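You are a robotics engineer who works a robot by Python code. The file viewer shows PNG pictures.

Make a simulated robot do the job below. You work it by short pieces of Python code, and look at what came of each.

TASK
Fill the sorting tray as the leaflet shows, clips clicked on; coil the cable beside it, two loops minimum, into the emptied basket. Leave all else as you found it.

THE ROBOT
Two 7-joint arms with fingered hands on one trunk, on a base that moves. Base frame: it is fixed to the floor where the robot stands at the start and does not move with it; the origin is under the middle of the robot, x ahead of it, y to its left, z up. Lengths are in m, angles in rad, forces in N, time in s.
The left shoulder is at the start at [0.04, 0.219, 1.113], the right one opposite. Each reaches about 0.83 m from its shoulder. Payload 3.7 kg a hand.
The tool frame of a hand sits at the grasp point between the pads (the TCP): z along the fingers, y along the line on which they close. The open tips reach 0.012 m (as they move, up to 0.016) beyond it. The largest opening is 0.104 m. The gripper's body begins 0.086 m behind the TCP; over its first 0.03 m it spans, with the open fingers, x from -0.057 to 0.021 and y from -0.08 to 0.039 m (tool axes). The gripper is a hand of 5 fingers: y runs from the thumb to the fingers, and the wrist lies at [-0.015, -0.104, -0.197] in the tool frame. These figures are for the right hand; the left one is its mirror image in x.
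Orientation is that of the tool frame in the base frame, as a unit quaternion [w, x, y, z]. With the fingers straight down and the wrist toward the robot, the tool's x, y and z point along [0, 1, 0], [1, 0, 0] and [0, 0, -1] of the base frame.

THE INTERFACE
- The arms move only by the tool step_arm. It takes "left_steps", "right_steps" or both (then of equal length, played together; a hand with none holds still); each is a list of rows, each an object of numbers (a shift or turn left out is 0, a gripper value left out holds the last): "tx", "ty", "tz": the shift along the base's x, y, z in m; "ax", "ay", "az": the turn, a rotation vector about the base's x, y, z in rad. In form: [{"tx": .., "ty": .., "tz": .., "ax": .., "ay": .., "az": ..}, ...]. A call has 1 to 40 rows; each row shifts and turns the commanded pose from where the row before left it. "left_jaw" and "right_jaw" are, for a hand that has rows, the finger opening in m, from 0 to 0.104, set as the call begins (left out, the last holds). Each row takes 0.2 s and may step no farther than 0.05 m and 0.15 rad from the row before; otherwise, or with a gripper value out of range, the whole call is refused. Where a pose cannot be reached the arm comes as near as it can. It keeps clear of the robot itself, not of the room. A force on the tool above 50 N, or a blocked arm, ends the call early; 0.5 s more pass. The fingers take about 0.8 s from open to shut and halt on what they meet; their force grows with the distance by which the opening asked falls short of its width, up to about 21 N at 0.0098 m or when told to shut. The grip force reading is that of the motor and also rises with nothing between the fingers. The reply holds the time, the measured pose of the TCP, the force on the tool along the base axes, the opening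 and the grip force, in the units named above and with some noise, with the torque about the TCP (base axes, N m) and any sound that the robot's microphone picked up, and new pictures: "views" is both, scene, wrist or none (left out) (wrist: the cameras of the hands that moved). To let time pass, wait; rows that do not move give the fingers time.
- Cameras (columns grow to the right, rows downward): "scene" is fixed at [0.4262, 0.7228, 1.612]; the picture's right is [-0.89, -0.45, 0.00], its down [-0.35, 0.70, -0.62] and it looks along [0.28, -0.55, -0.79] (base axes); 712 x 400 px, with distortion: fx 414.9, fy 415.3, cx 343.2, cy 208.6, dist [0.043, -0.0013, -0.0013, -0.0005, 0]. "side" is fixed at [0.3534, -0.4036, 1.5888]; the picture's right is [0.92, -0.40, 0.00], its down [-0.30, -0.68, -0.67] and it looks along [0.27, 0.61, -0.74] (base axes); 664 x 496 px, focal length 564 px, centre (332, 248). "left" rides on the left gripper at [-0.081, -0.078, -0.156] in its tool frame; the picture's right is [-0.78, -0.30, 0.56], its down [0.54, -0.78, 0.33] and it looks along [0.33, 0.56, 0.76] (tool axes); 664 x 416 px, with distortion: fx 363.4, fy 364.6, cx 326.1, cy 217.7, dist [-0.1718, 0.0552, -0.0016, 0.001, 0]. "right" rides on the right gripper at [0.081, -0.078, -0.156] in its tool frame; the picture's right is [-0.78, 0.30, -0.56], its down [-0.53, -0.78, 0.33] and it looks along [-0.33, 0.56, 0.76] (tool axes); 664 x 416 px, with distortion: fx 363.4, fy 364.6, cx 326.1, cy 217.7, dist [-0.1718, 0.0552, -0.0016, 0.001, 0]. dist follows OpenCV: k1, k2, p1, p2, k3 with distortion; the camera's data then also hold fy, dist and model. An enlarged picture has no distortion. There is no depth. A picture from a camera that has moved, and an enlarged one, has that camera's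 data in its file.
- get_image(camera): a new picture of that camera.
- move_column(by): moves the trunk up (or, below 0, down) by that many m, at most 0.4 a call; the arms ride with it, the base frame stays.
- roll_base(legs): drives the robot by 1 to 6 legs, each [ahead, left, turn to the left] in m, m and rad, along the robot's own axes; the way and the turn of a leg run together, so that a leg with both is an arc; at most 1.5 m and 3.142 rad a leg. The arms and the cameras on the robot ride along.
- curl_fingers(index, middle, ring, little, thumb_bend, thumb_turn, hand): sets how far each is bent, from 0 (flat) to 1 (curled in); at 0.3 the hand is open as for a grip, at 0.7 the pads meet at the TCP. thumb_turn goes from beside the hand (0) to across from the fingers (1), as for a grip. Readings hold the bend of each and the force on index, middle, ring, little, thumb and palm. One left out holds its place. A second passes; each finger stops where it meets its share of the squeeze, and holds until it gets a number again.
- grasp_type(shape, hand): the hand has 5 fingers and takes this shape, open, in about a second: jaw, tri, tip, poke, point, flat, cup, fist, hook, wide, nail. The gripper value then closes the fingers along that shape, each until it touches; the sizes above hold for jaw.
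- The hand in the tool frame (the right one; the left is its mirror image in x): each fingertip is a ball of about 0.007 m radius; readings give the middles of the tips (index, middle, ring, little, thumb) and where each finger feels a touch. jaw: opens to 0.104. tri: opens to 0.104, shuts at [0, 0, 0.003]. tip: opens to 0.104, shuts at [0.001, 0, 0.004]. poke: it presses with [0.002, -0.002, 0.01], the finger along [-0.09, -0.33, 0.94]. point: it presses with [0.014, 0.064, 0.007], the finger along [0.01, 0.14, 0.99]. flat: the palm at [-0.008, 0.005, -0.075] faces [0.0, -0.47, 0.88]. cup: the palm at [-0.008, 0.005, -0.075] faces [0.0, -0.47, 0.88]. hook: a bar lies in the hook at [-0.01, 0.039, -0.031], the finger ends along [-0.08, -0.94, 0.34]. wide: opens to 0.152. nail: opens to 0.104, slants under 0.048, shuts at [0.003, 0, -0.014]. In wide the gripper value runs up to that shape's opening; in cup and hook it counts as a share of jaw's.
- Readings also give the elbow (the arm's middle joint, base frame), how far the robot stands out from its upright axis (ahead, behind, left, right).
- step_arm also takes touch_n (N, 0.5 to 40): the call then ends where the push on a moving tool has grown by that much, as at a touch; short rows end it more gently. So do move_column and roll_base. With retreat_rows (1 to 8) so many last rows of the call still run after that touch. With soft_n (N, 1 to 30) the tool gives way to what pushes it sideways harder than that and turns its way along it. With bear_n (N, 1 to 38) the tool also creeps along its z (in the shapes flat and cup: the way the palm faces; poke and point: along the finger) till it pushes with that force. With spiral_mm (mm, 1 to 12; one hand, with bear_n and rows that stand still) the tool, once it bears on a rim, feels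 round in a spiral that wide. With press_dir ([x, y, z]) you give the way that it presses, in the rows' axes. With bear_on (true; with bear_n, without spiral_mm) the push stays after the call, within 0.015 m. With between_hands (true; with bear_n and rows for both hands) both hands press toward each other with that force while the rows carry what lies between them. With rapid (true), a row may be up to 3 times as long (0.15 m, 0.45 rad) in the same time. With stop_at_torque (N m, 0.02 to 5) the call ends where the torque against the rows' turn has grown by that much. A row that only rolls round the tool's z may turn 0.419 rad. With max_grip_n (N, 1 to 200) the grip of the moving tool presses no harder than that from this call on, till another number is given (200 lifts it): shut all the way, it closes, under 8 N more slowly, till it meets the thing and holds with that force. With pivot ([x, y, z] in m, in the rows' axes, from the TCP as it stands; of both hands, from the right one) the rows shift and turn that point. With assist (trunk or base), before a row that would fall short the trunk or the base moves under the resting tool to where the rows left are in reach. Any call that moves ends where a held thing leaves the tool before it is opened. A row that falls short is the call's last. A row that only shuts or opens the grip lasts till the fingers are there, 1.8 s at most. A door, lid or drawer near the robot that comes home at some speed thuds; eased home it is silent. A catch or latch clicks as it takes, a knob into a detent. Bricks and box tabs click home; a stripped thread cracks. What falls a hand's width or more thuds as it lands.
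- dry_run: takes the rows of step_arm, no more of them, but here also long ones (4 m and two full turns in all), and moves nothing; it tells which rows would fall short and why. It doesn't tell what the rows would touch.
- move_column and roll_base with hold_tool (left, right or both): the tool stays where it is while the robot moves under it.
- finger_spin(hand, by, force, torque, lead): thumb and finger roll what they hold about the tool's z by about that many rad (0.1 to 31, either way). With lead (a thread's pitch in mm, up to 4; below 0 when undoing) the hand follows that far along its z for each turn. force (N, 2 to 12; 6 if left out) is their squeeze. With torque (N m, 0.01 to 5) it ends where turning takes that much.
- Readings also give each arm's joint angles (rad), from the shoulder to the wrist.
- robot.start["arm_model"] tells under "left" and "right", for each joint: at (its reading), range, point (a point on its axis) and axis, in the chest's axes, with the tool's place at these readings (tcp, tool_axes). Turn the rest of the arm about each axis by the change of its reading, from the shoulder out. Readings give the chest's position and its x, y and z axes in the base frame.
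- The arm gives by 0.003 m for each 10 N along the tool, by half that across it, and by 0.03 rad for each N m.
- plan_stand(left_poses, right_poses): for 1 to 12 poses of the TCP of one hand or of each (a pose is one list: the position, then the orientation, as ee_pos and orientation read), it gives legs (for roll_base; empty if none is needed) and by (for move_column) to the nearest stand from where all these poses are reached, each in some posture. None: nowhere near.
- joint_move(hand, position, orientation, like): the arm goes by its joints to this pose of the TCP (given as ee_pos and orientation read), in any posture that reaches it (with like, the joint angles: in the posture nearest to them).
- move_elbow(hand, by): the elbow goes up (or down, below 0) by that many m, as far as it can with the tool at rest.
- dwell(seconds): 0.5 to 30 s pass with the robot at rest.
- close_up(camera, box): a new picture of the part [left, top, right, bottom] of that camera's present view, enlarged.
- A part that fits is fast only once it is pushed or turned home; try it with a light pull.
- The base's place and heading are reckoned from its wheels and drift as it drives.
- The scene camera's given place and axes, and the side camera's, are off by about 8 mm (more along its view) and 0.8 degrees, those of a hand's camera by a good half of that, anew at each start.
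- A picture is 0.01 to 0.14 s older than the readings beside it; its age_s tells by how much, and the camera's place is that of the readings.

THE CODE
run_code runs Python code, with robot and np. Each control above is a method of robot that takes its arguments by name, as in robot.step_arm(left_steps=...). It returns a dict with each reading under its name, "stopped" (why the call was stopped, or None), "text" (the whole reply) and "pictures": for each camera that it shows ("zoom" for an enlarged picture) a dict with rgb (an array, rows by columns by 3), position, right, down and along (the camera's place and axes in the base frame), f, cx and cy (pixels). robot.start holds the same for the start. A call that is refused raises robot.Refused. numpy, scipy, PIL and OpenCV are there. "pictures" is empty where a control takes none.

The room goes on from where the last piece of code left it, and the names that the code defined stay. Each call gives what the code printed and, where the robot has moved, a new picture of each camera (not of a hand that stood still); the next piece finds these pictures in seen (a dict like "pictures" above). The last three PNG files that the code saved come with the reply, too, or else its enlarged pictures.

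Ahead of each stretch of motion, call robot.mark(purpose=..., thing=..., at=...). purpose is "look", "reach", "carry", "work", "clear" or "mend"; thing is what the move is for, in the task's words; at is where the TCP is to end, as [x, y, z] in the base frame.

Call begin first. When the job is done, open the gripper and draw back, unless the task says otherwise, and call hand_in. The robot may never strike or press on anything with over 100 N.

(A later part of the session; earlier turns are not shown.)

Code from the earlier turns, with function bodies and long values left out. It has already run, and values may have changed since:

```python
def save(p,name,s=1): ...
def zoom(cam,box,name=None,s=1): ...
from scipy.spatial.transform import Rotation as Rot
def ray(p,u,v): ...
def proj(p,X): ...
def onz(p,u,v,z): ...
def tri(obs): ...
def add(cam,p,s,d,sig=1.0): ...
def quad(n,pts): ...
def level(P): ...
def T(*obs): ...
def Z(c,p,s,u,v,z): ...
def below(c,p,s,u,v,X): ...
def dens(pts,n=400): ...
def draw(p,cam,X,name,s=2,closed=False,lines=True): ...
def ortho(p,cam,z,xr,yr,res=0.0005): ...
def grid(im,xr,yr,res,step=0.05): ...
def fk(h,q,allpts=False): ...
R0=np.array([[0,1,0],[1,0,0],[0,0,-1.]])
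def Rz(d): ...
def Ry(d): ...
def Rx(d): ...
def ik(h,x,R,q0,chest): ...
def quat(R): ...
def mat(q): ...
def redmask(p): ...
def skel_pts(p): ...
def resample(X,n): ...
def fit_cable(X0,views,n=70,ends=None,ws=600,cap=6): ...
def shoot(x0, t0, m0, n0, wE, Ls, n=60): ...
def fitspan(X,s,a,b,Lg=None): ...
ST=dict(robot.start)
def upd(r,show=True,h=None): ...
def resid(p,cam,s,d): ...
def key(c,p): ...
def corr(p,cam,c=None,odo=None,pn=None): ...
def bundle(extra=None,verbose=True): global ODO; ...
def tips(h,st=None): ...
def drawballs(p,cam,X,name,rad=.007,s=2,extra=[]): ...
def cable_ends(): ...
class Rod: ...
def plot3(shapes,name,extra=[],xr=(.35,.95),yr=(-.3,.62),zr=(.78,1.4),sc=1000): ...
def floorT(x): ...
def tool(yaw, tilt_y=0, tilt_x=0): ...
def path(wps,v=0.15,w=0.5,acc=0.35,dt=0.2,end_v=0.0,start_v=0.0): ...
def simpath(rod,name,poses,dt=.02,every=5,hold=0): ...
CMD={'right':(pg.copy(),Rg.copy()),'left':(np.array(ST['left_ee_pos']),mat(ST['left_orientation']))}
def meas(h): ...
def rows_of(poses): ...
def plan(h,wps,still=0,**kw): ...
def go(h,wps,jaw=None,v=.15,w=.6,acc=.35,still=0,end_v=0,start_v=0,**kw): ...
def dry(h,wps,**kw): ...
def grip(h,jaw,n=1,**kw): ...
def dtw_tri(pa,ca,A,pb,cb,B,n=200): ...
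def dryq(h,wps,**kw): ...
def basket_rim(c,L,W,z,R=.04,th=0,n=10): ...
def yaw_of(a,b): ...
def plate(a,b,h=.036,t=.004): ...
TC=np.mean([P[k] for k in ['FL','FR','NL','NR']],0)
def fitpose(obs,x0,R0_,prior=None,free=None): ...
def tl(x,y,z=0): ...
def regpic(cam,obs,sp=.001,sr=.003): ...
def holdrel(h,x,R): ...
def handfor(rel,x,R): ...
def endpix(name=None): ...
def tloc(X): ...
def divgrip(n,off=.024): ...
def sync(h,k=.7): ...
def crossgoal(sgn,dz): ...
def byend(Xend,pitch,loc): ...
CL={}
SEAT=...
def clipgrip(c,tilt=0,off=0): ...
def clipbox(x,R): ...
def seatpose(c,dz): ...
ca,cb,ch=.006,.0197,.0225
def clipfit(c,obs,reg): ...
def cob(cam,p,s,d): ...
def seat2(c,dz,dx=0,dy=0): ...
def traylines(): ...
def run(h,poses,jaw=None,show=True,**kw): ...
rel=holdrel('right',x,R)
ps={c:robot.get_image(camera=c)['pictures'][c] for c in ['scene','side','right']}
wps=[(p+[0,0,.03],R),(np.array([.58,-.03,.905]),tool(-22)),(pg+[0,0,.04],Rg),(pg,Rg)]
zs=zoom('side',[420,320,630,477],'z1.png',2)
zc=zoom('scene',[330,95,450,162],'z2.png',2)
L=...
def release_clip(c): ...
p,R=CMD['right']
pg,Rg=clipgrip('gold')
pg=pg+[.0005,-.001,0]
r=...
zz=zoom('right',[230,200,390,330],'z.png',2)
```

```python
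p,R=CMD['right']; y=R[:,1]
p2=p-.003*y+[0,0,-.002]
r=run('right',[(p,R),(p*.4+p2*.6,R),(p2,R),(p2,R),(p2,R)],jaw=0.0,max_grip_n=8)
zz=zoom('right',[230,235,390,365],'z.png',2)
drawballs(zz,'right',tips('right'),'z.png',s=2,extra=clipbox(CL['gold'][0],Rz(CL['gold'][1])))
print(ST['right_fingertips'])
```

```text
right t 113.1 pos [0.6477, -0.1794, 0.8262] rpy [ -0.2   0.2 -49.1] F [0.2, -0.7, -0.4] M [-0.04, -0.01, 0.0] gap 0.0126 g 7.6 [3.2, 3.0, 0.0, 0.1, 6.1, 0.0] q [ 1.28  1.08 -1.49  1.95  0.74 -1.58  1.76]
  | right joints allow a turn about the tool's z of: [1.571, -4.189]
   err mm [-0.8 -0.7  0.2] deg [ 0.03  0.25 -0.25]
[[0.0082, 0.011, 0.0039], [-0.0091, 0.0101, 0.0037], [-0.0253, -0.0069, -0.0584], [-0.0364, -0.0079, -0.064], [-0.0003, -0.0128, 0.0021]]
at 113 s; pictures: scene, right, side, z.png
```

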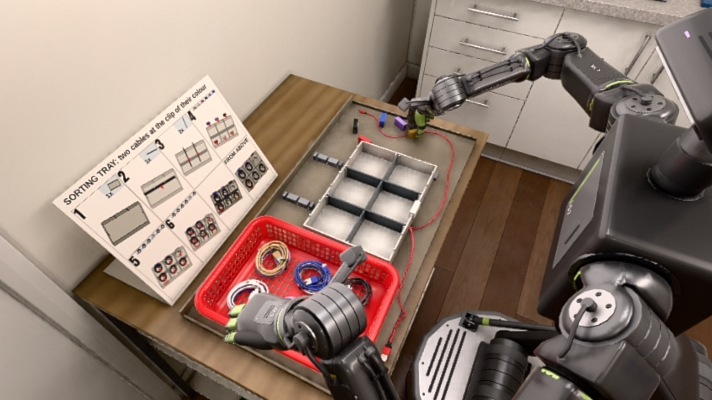

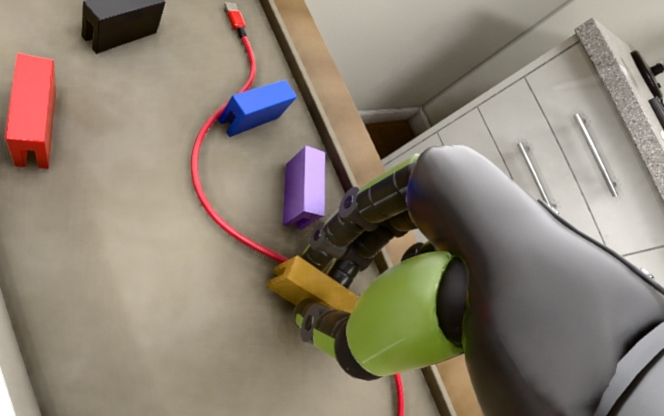

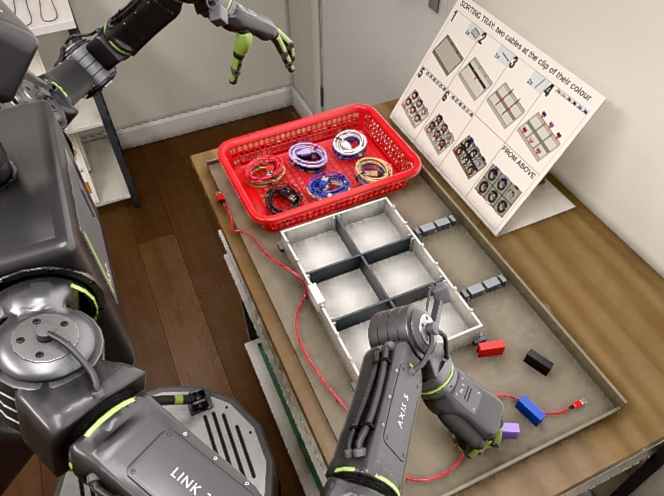

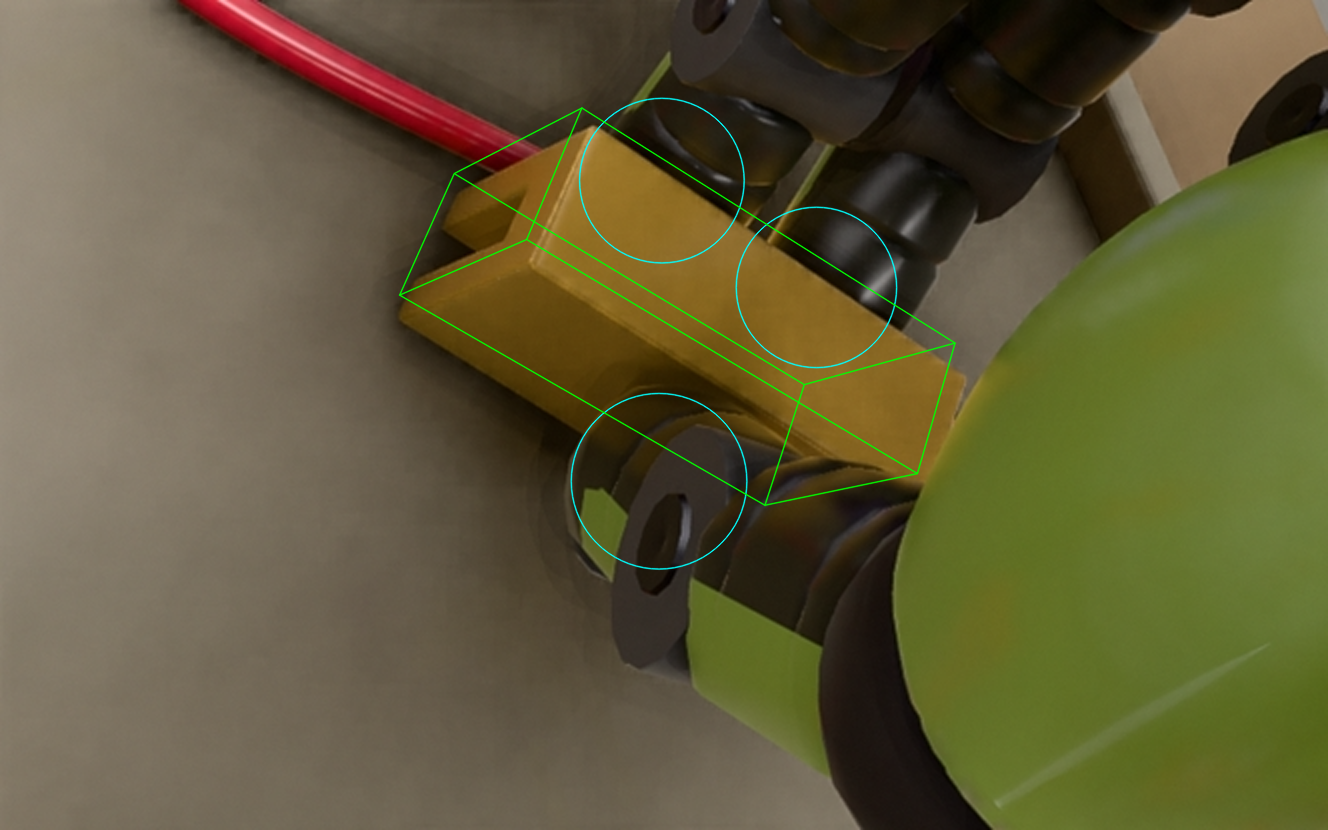

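```python
def carry_clip(c,mid,dz=.007,depth=.0055,off=0.0):
    global rel
    rel=dict(t=np.array([off,-.001,-depth]),R=R0.T)
    ph,Rh=handfor(rel,*seatpose(c,dz))
    p,R=CMD['right']
    robot.mark(purpose='carry',thing=c+' clip',at=list(map(float,ph)))
    return go('right',[(p+[0,0,.03],R)]+mid+[(ph+[0,0,.018],Rh),(ph,Rh)],v=.18,w=.6,acc=.25,still=2)
r=carry_clip('gold',[(np.array([.595,-.10,.90]),tool(-25))])
zr=zoom('right',[230,235,390,365],'z1.png',2)
def boxat(cam,X,w):
    p=ps[cam]; uv=proj(corr(p,cam),X)[0]; H,W=p['rgb'].shape[:2]; h=w*H/W
    return [int(uv[0]-w/2),int(uv[1]-h/2),int(uv[0]+w/2),int(uv[1]+h/2)]
zs=zoom('scene',boxat('scene',tl(*SEAT['gold'],.01),72),'z2.png',2)
zd=zoom('side',boxat('side',tl(*SEAT['gold'],.01),110),'z3.png',2)
```

```text
right t 116.2 pos [0.546, -0.0027, 0.8748] rpy [0.4 0.2 0.2] F [0.7, 0.9, -0.2] M [-0.01, 0.0, 0.0] gap 0.0098 g 8.1 [3.2, 3.3, 0.0, 0.1, 6.5, 0.0] q [ 1.33  1.01 -1.48  2.47  0.77 -1.52  1.46]
  | right joints allow a turn about the tool's z of: [1.396, -4.363]
   err mm [-1.3 -1.7  0.6] deg [ 0.4   0.24 -0.33]
at 116 s; pictures: scene, right, side, z1.png, z2.png, z3.png
```

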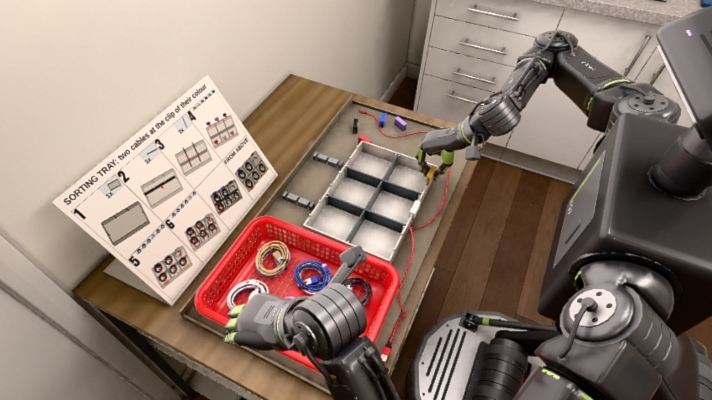

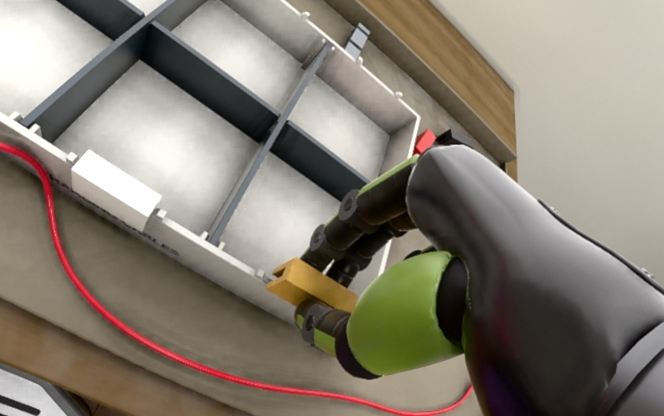

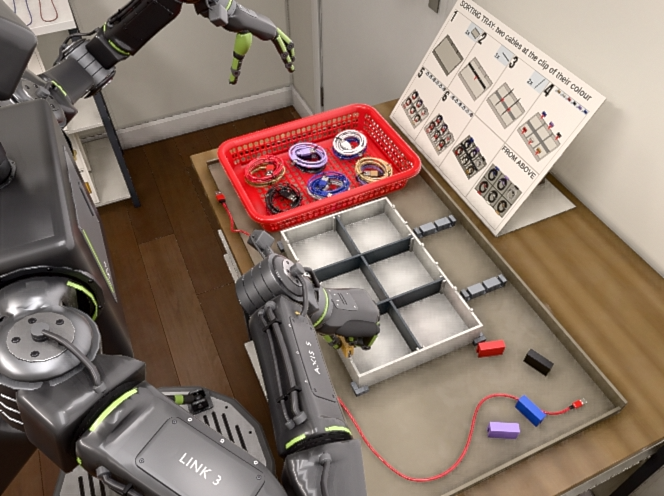

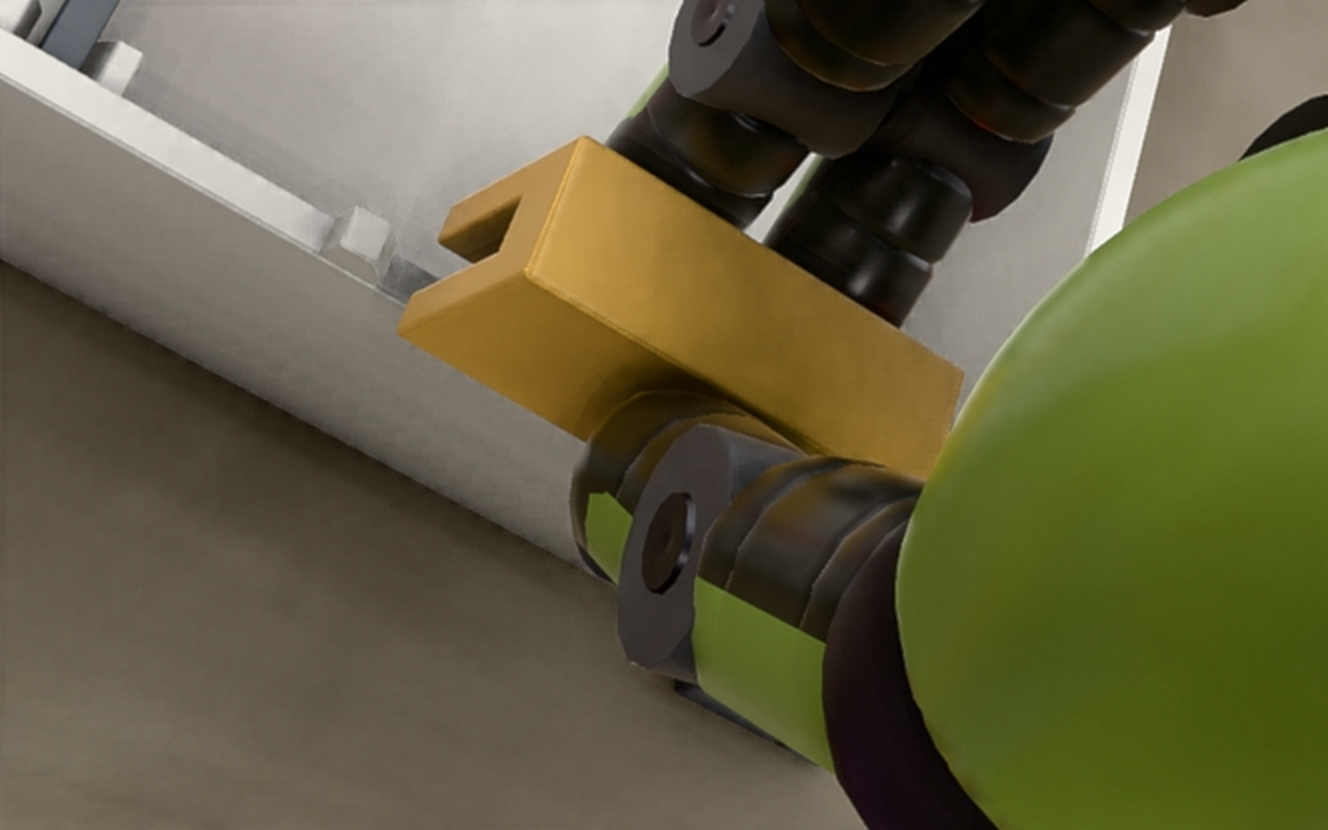

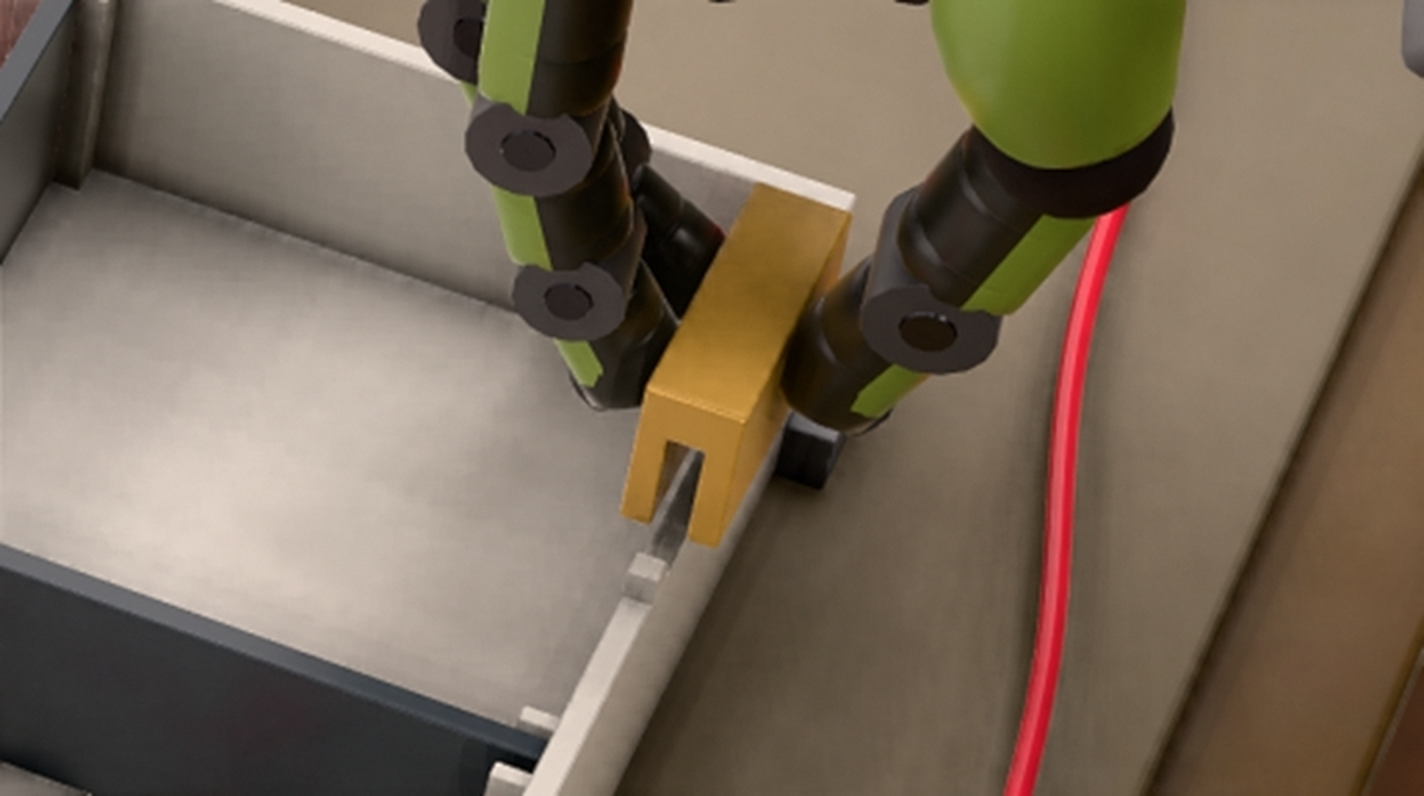

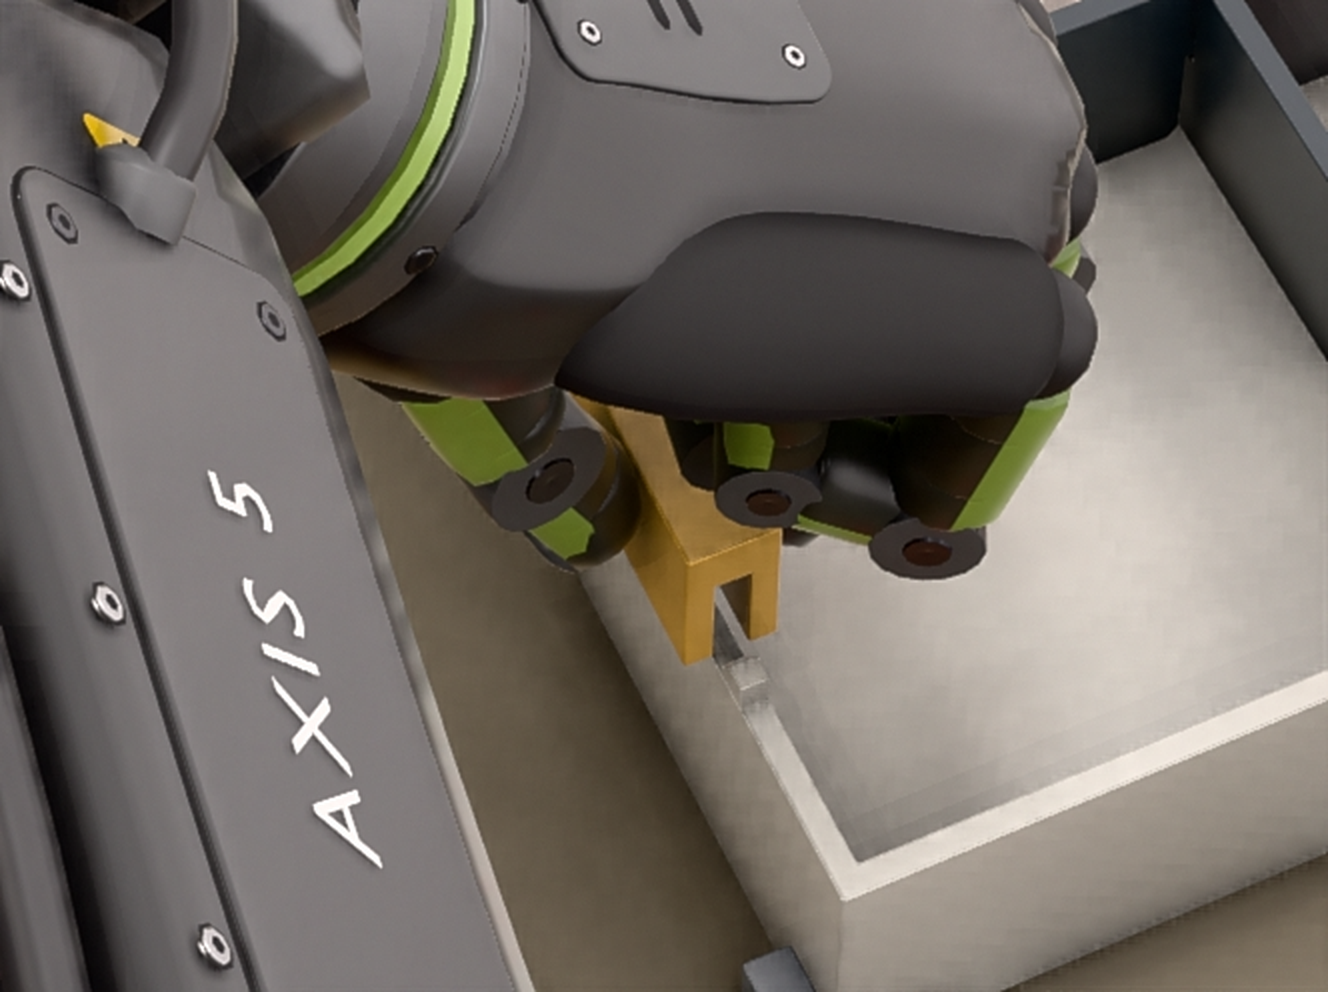

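```python
ob=cob('scene',zs,2,{'++t':(647,388),'-+t':(742,421),'++b':(622,514),'-+b':(716,547),'+-t':(757,183),'--t':(850,213)})+cob('side',zd,2,{'--t':(690,565),'+-t':(781,529),'--b':(686,664),'+-b':(775,630)})
x,Rc=clipfit('gold',ob,None)
s0=np.array([*SEAT['gold'],0])*1000
zr_=TC[2]
def L(c,p,uvs,z): 
    for uv in uvs: print('  ',c,uv,np.round(tloc(Z(c,p,2,*uv,z))-s0,2))
print('nub tops'); L('scene',zs,[(637,554),(668,563),(628,571),(658,581)],zr_+.005); L('side',zd,[(725,665),(756,654),(767,675),(736,686)],zr_+.005)
print('wall edges'); L('scene',zs,[(622,597),(651,606),(524,797),(557,797)],zr_); L('side',zd,[(845,900),(860,862),(748,715),(777,705)],zr_)
ob2=cob('right',zr,2,{'++t':(584,136),'-+t':(527,273),'-+b':(397,332),'++b':(449,209),'+-t':(965,370)})
x2,Rc2=clipfit('gold',ob2,None)
L('right',zr,[(357,206),(391,226),(375,262),(341,243)],zr_+.005);L('right',zr,[(0,72),(320,256),(0,26),(333,216)],zr_)
print(ca,cb,ch)
```

```text
res [ 0.5  0.4  0.3  0.1  0.  -0.1 -0.6 -0.5 -0.4 -0.3 -0.4  0.1 -0.1 -0.4  0.   0.4 -0.4  0.2 -0.2  0.1] scale [0.0187 0.0033 0.0165]
bottom centre rel seat [-1.08 -0.83  7.39] top [-0.67 -0.67 29.88] rpy [-0.4   1.02 -0.6 ]
nub tops
   scene (637, 554) [ 1.57 22.82  5.  ]
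   scene (668, 563) [-2.41 22.51  5.  ]
   scene (628, 571) [ 1.62 26.03  5.  ]
   scene (658, 581) [-2.29 25.94  5.  ]
   side (725, 665) [ -2.35 -21.46   5.  ]
   side (756, 654) [  1.82 -21.65   5.  ]
   side (767, 675) [  1.77 -24.9    5.  ]
   side (736, 686) [ -2.39 -24.7    5.  ]
wall edges
   scene (622, 597) [ 1.61 25.93  0.  ]
   scene (651, 606) [-2.15 25.72  0.  ]
   scene (524, 797) [ 1.37 62.5   0.  ]
   scene (557, 797) [-2.26 60.68  0.  ]
   side (845, 900) [ -1.76 -54.33   0.  ]
   side (860, 862) [  2.18 -50.46   0.  ]
   side (748, 715) [ -1.46 -26.4    0.  ]
   side (777, 705) [  2.43 -26.63   0.  ]
res [-0.9  0.4  0.7 -0.4 -0.4  0.5  0.5 -0.7  0.   0.1] scale [ 0.0017 -0.0017  0.0131]
bottom centre rel seat [-1.53 -1.01  8.37] top [-0.99 -1.02 30.87] rpy [0.01 1.38 0.13]
   right (357, 206) [ 1.6  25.29  5.  ]
   right (391, 226) [ 1.57 21.85  5.  ]
   right (375, 262) [-1.91 21.82  5.  ]
   right (341, 243) [-1.94 25.19  5.  ]
   right (0, 72) [-1.62 55.58  0.  ]
   right (320, 256) [-1.89 24.95  0.  ]
   right (0, 26) [ 1.77 57.44  0.  ]
   right (333, 216) [ 1.81 25.43  0.  ]
0.006 0.0197 0.0225
at 116 s; pictures: none, as the robot has not moved
```

```python
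def relfrom(x,Rc):
    pm,Rm=meas('right'); return dict(t=Rm.T@(x-pm),R=Rm.T@Rc)
Rav=Rot.from_matrix([Rc,Rc2]).mean().as_matrix()
rel=relfrom(x,Rav)
print(rel, seat2('gold',.004,0,.0003)[0], CMD['right'][0])
robot.mark(purpose='work',thing='gold clip (set it on the wall)',at=list(map(float,seat2('gold',-.009)[0])))
r=go('right',[seat2('gold',.004,0,.0003),seat2('gold',-.009,0,.0003)],v=.012,acc=.05,touch_n=2.5)
zs=zoom('scene',boxat('scene',tl(*SEAT['gold'],.01),72),'z2.png',1)
```

```text
{'t': array([ 0.001 , -0.0004, -0.0053]), 'R': array([[ 0.0016,  0.9999,  0.0105],
       [ 0.9999, -0.0017,  0.0167],
       [ 0.0167,  0.0105, -0.9998]])} [ 0.5468 -0.0017  0.8714] [ 0.5473 -0.001   0.8742]
right t 117.8 pos [0.5453, -0.0022, 0.8689] rpy [ 0.9 -0.9  0.2] F [-0.9, 1.1, -0.2] M [0.02, 0.03, -0.02] gap 0.0097 g 7.9 [3.4, 3.2, 0.0, 0.0, 6.7, 0.1] q [ 1.3   1.02 -1.49  2.48  0.72 -1.5   1.47]
STOPPED stopped in row 5 (right hand): the force on the tool changed by as much as was asked; the commanded pose now lies on the row's line, as far along as the tool got
  | right joints allow a turn about the tool's z of: [1.396, -4.363]
  | stopped in row 5 (right hand): the force on the tool changed by as much as was asked; the commanded pose now lies on the row's line, as far along as the tool got
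at 118 s; pictures: scene, right, side, z2.png
```

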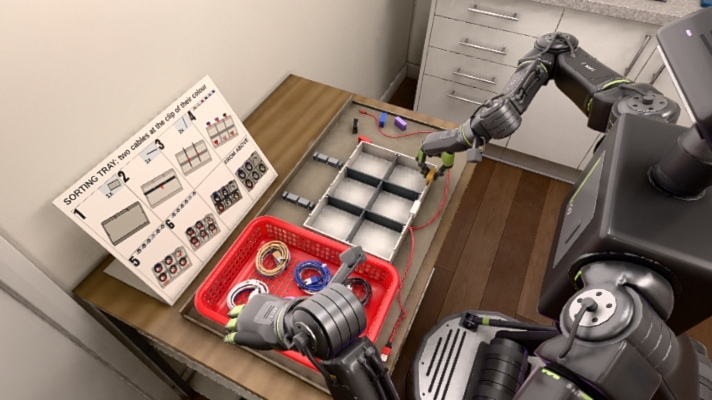

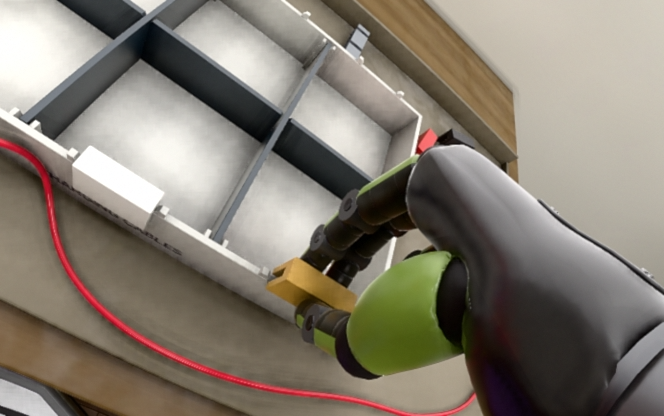

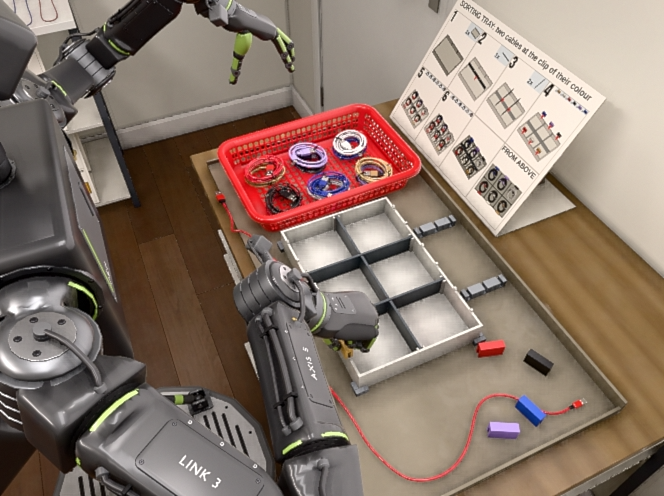

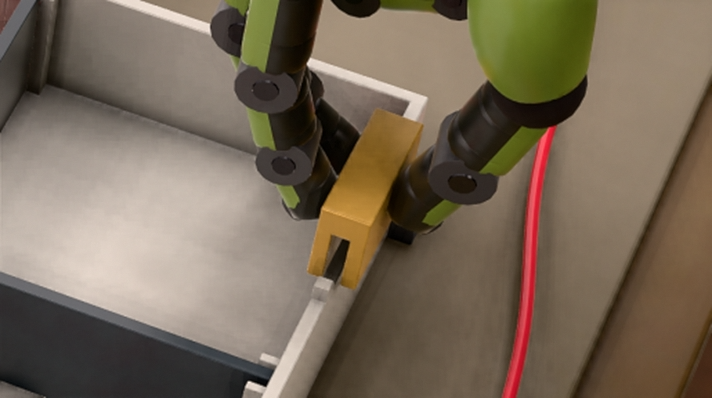

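```python
p,R=CMD['right']; print(p)
poses=[(p+np.array([.0020,.0004,0])*u,R) for u in np.r_[0,np.linspace(0,1,8),1,1]]
r=run('right',poses,bear_n=2.5,press_dir=[0,0,-1])
zs=zoom('scene',boxat('scene',tl(*SEAT['gold'],.01),72),'z2.png',1)
zd=zoom('side',boxat('side',tl(*SEAT['gold'],.01),110),'z3.png',1)
```

```text
[ 0.5468 -0.0017  0.8689]
right t 120.0 pos [0.5469, -0.0024, 0.8684] rpy [ 0.9 -0.9  0.2] F [-1.2, 0.9, 1.4] M [0.0, 0.02, 0.0] gap 0.0098 g 8.0 [3.3, 3.0, 0.0, 0.0, 7.6, 0.1] q [ 1.3   1.01 -1.49  2.47  0.71 -1.5   1.47]
  | right joints allow a turn about the tool's z of: [1.396, -4.363]
   err mm [-1.9 -1.1  0. ] deg [ 0.29  0.07 -0.31]
at 120 s; pictures: scene, side, z2.png, z3.png
```

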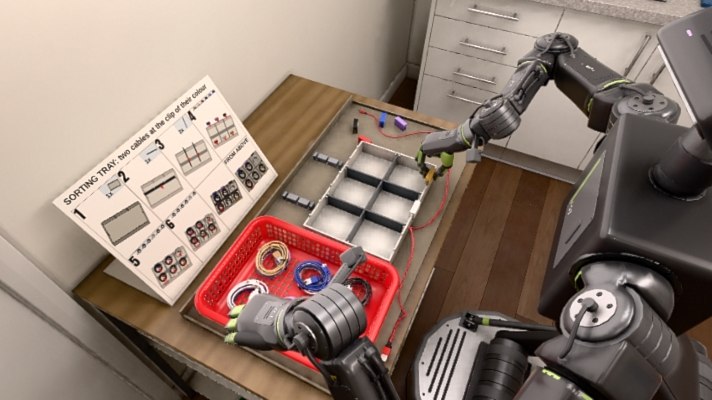

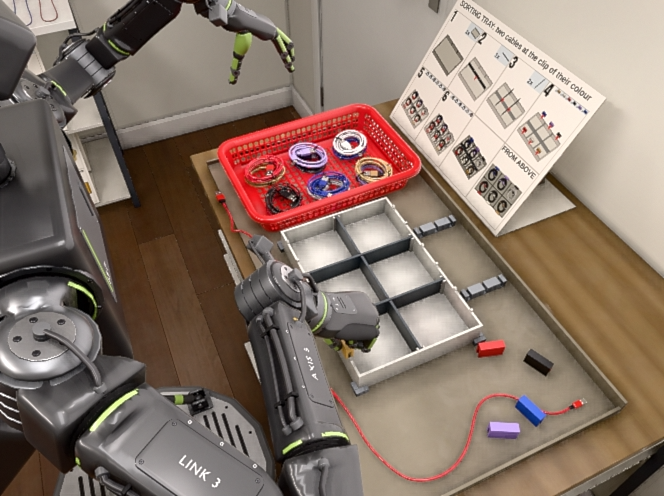

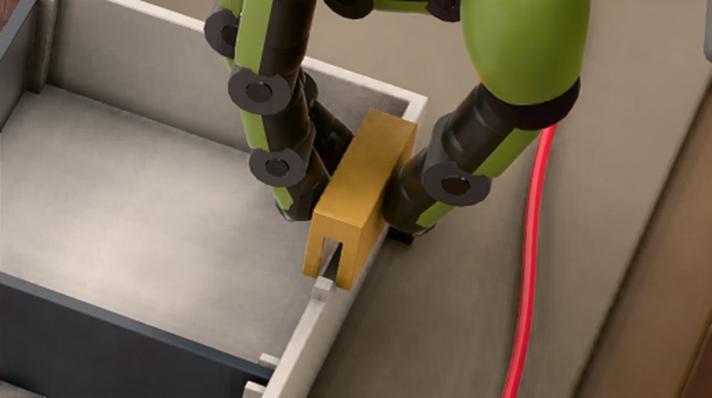

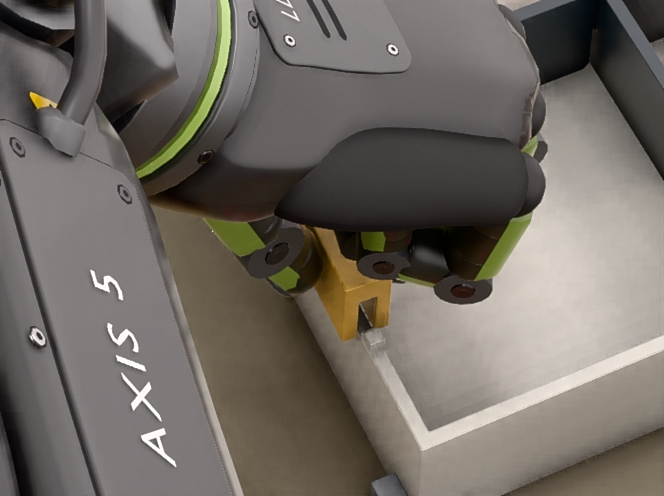

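```python
zs=zoom('scene',boxat('scene',tl(*SEAT['gold'],.01),48),'z2.png',2)
zd=zoom('side',boxat('side',tl(*SEAT['gold'],.0)+[0,-.015,0],60),'z3.png',2)
zr=zoom('right',[230,235,390,365],'z1.png',2)
```

```text
at 120 s; pictures: z2.png, z3.png, z1.png
```

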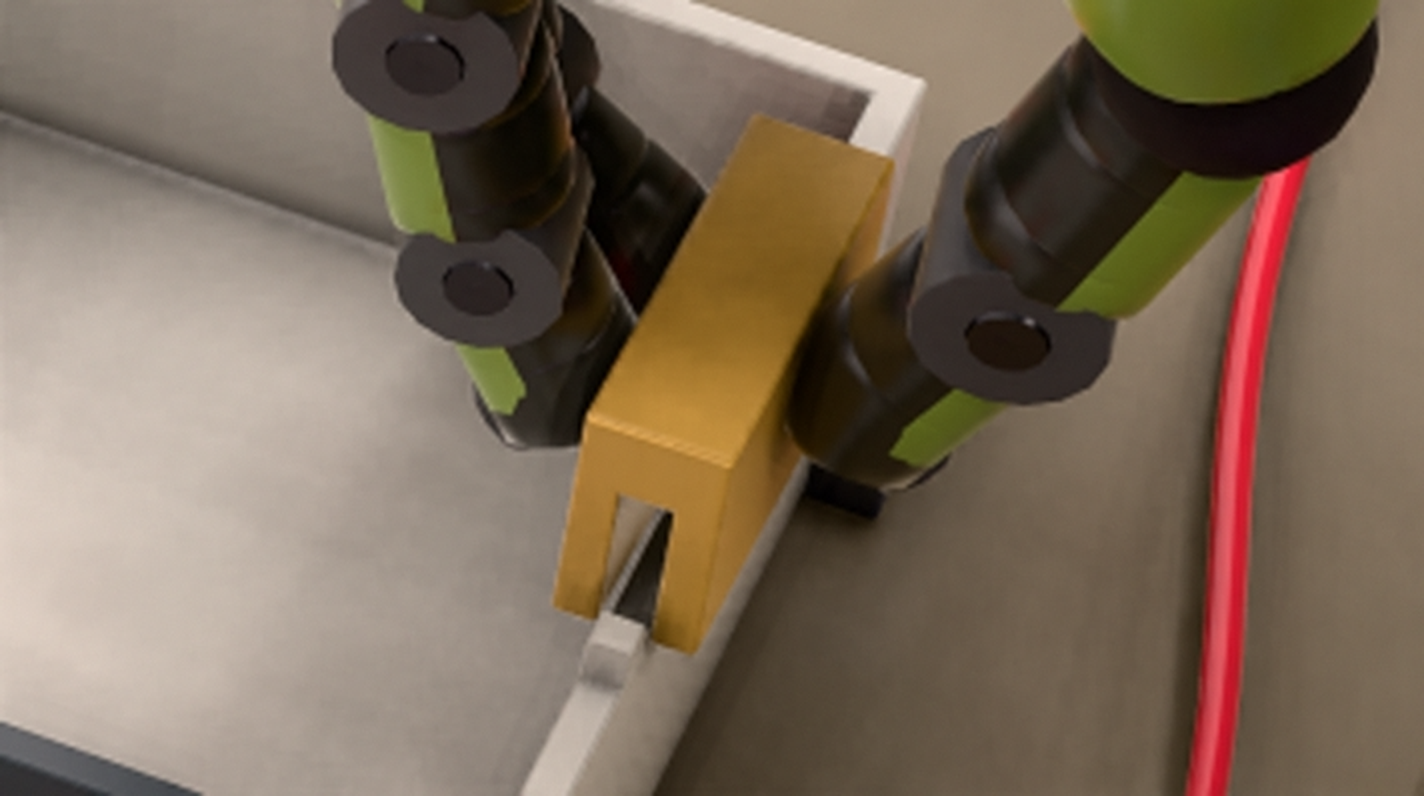

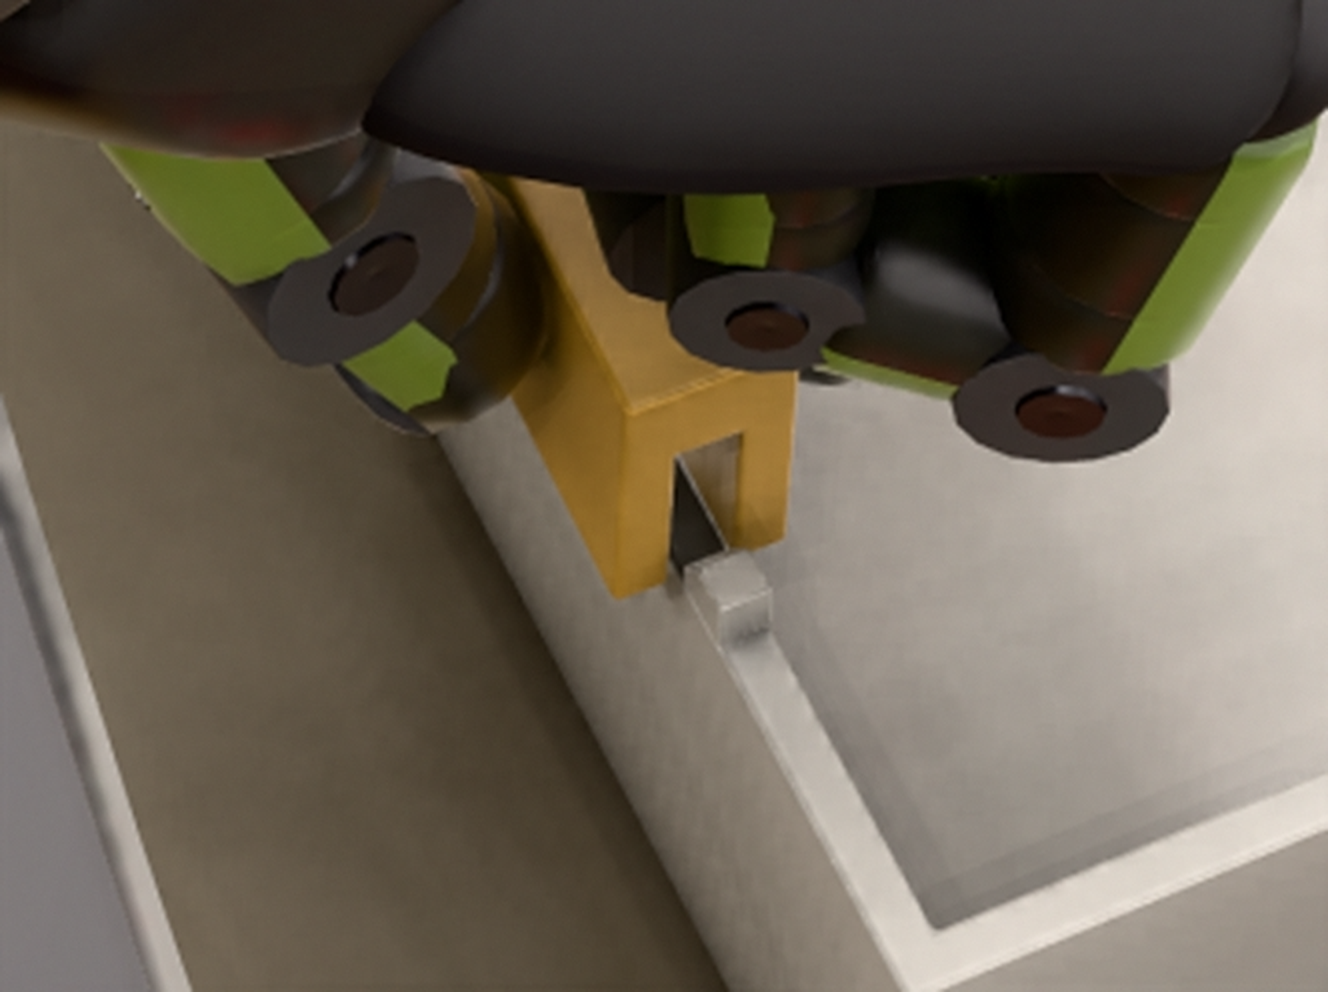

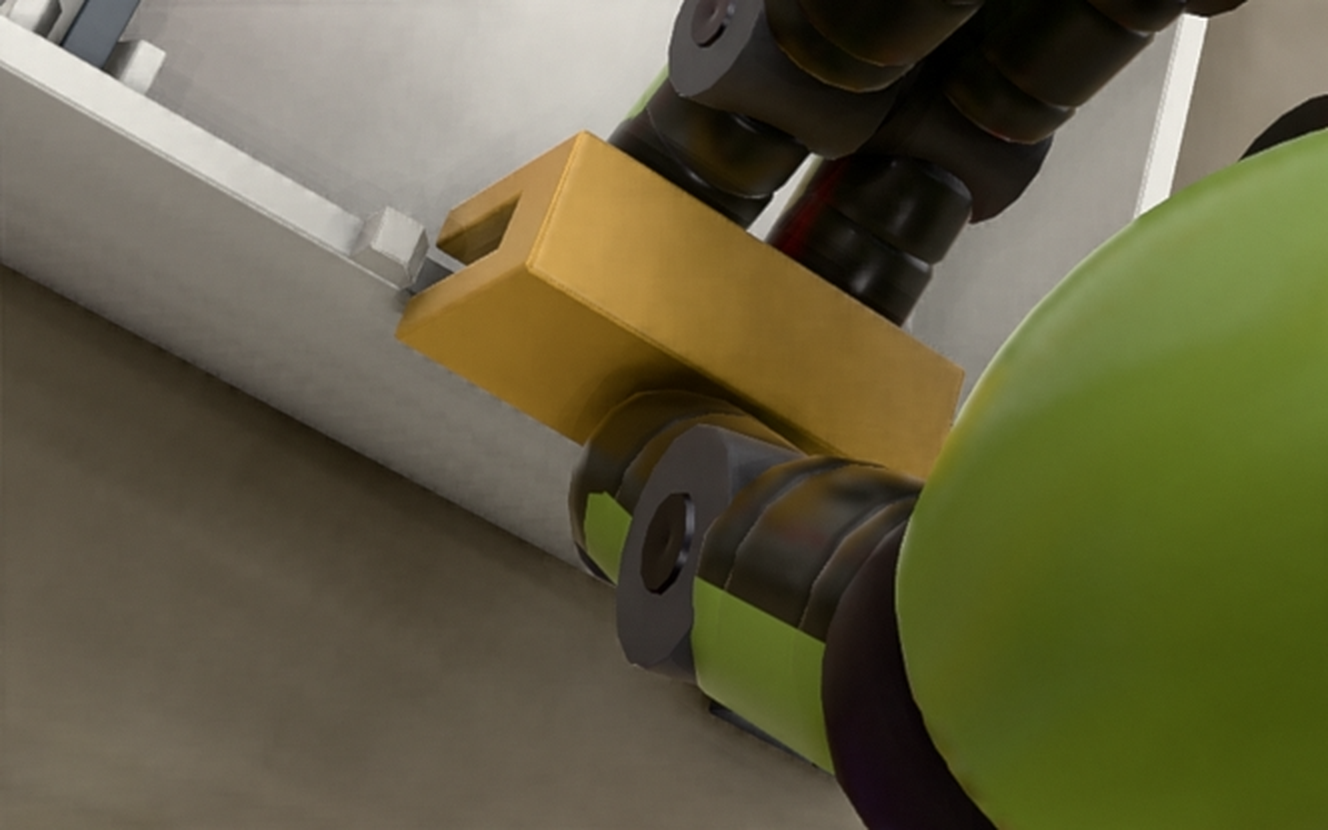

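```python
ob=cob('scene',zs,2,{'++t':(587,416),'-+t':(731,467),'++b':(553,605),'-+b':(695,655),'+-t':(757,113),'--t':(894,159)})+cob('side',zd,2,{'--t':(627,413),'--b':(618,600),'+-b':(785,540)})
x,Rc=clipfit('gold',ob,None)
print('nub tops'); L('scene',zs,[(601,612),(647,626),(588,640),(633,655)],zr_+.005); L('side',zd,[(686,567),(745,548),(771,590),(718,610)],zr_+.005)
print('wall edges'); L('scene',zs,[(580,680),(625,692),(520,797),(570,797)],zr_); L('side',zd,[(905,990),(935,928),(722,650),(770,635)],zr_)
print('slot corners'); L('scene',zs,[(598,619),(654,641)],zr_); L('side',zd,[(668,583),(738,553)],zr_)
ob2=cob('right',zr,2,{'++t':(585,130),'-+t':(528,266),'-+b':(395,337),'++b':(448,212),'+-t':(965,371)})
x2,Rc2=clipfit('gold',ob2,None)
L('right',zr,[(388,206),(424,227),(406,266),(369,245)],zr_+.005);L('right',zr,[(0,62),(348,258),(0,14),(365,220)],zr_); L('right',zr,[(435,246),(413,296)],zr_)
```

```text
res [ 1.2  1.  -0.  -0.   0.1 -0.3 -1.5 -1.  -1.4 -0.7 -0.3 -0.3 -0.3  0.2 -0.8  0.7 -0.6 -0.2] scale [0.0355 0.0035 0.0332]
bottom centre rel seat [-0.31 -0.28  1.49] top [ 0.24 -0.02 23.99] rpy [-0.69  1.39 -1.09]
nub tops
   scene (601, 612) [ 1.6  22.64  5.  ]
   scene (647, 626) [-2.39 22.4   5.  ]
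   scene (588, 640) [ 1.53 26.14  5.  ]
   scene (633, 655) [-2.43 26.04  5.  ]
   side (686, 567) [ -2.55 -21.53   5.  ]
   side (745, 548) [  1.69 -21.86   5.  ]
   side (771, 590) [  1.89 -25.49   5.  ]
   side (718, 610) [ -2.01 -25.39   5.  ]
wall edges
   scene (580, 680) [ 1.39 26.15  0.  ]
   scene (625, 692) [-2.46 25.72  0.  ]
   scene (520, 797) [ 1.5  40.84  0.  ]
   scene (570, 797) [-2.25 38.96  0.  ]
   side (905, 990) [ -1.75 -53.64  -0.  ]
   side (935, 928) [  2.07 -50.37   0.  ]
   side (722, 650) [ -1.74 -25.65   0.  ]
   side (770, 635) [  1.7  -25.96   0.  ]
slot corners
   scene (598, 619) [ 2.35 18.9   0.  ]
   scene (654, 641) [-2.74 19.14  0.  ]
   side (668, 583) [ -2.84 -19.5    0.  ]
   side (738, 553) [  2.46 -19.37  -0.  ]
res [-0.8  0.3  0.7 -0.3 -0.4  0.1  0.4 -0.3  0.1  0.1] scale [ 0.019  -0.0031  0.008 ]
bottom centre rel seat [-1.36  0.35  2.84] top [-0.39  0.26 25.32] rpy [ 0.2   2.48 -0.75]
   right (388, 206) [ 1.53 25.7   5.  ]
   right (424, 227) [ 1.51 22.15  5.  ]
   right (406, 266) [-2.24 22.22  5.  ]
   right (369, 245) [-2.24 25.8   5.  ]
   right (0, 62) [-2.02 57.72  0.  ]
   right (348, 258) [-2.01 25.53  0.  ]
   right (0, 14) [ 1.45 59.6   0.  ]
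   right (365, 220) [ 1.65 25.57  0.  ]
   right (435, 246) [ 2.76 19.02  0.  ]
   right (413, 296) [-2.12 19.04  0.  ]
at 120 s; pictures: none, as the robot has not moved
```

```python
p,R=CMD['right']; print(p)
r=go('right',[(p+[-.0002,0,-.010],R)],v=.012,acc=.05,touch_n=4)
```

```text
[ 0.5488 -0.0013  0.8684]
right t 121.5 pos [0.5478, -0.0025, 0.8572] rpy [ 0.9 -0.9  0.2] F [-1.1, 0.6, 0.6] M [-0.01, 0.02, -0.02] gap 0.0097 g 7.6 [2.9, 3.2, 0.0, 0.0, 7.6, 0.0] q [ 1.27  1.01 -1.5   2.46  0.67 -1.48  1.47]
  | right joints allow a turn about the tool's z of: [1.396, -4.363]
   err mm [-0.8 -1.2 -1.2] deg [ 0.29  0.07 -0.31]
at 122 s; pictures: scene, right, side
```

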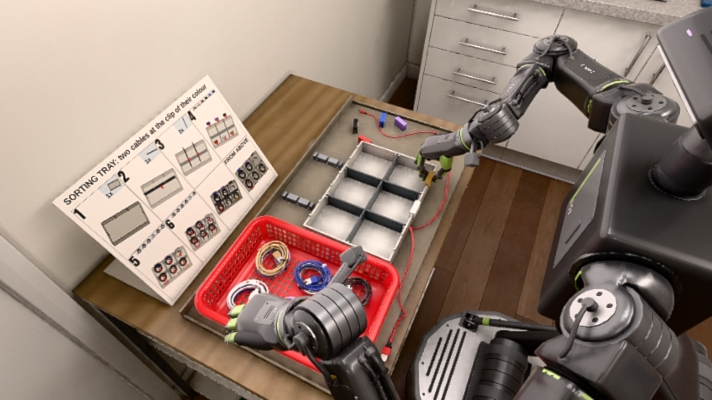

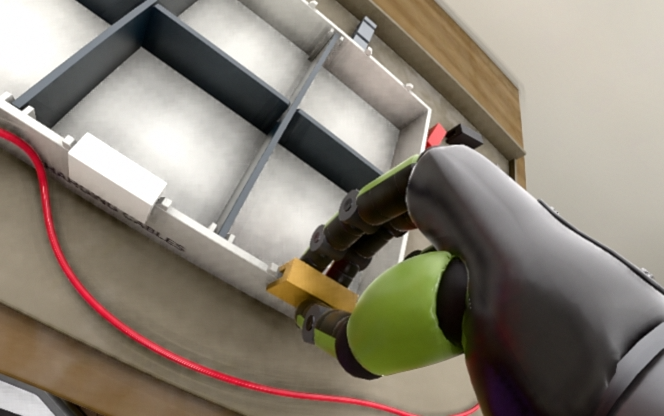

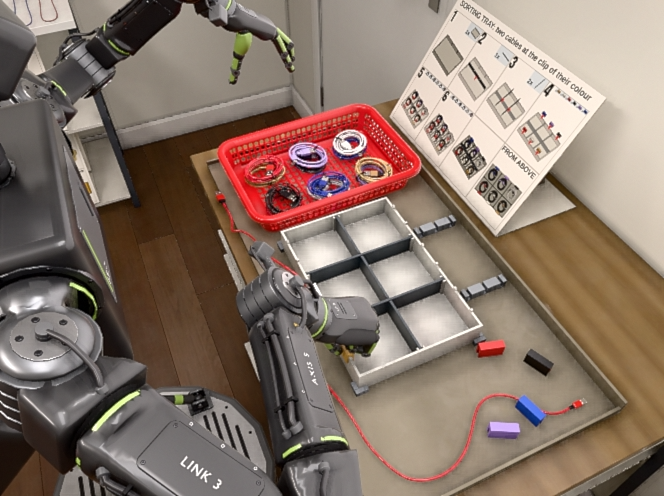

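```python
def press_clip(c,d=.008):
    p,R=CMD['right']
    robot.mark(purpose='work',thing=c+' clip (press it home)',at=list(map(float,p+[0,0,-.005])))
    return go('right',[(p+[0,0,-d],R)],v=.008,acc=.05,touch_n=12,max_grip_n=14,still=1)
r=press_clip('gold',.009)
```

```text
right t 123.3 pos [0.5468, -0.0003, 0.8506] rpy [ 0.9 -1.2  0.2] F [-1.7, 0.7, 7.3] M [0.0, 0.02, -0.02] gap 0.0087 g 13.8 [6.5, 6.4, 0.1, 0.0, 14.2, 0.0] q [ 1.25  1.01 -1.51  2.46  0.64 -1.47  1.48]
  | right joints allow a turn about the tool's z of: [1.396, -4.363]
  | heard: snap
   err mm [-1.8  1.   1.2] deg [ 0.29 -0.26 -0.23]
at 123 s; pictures: scene, right, side
```

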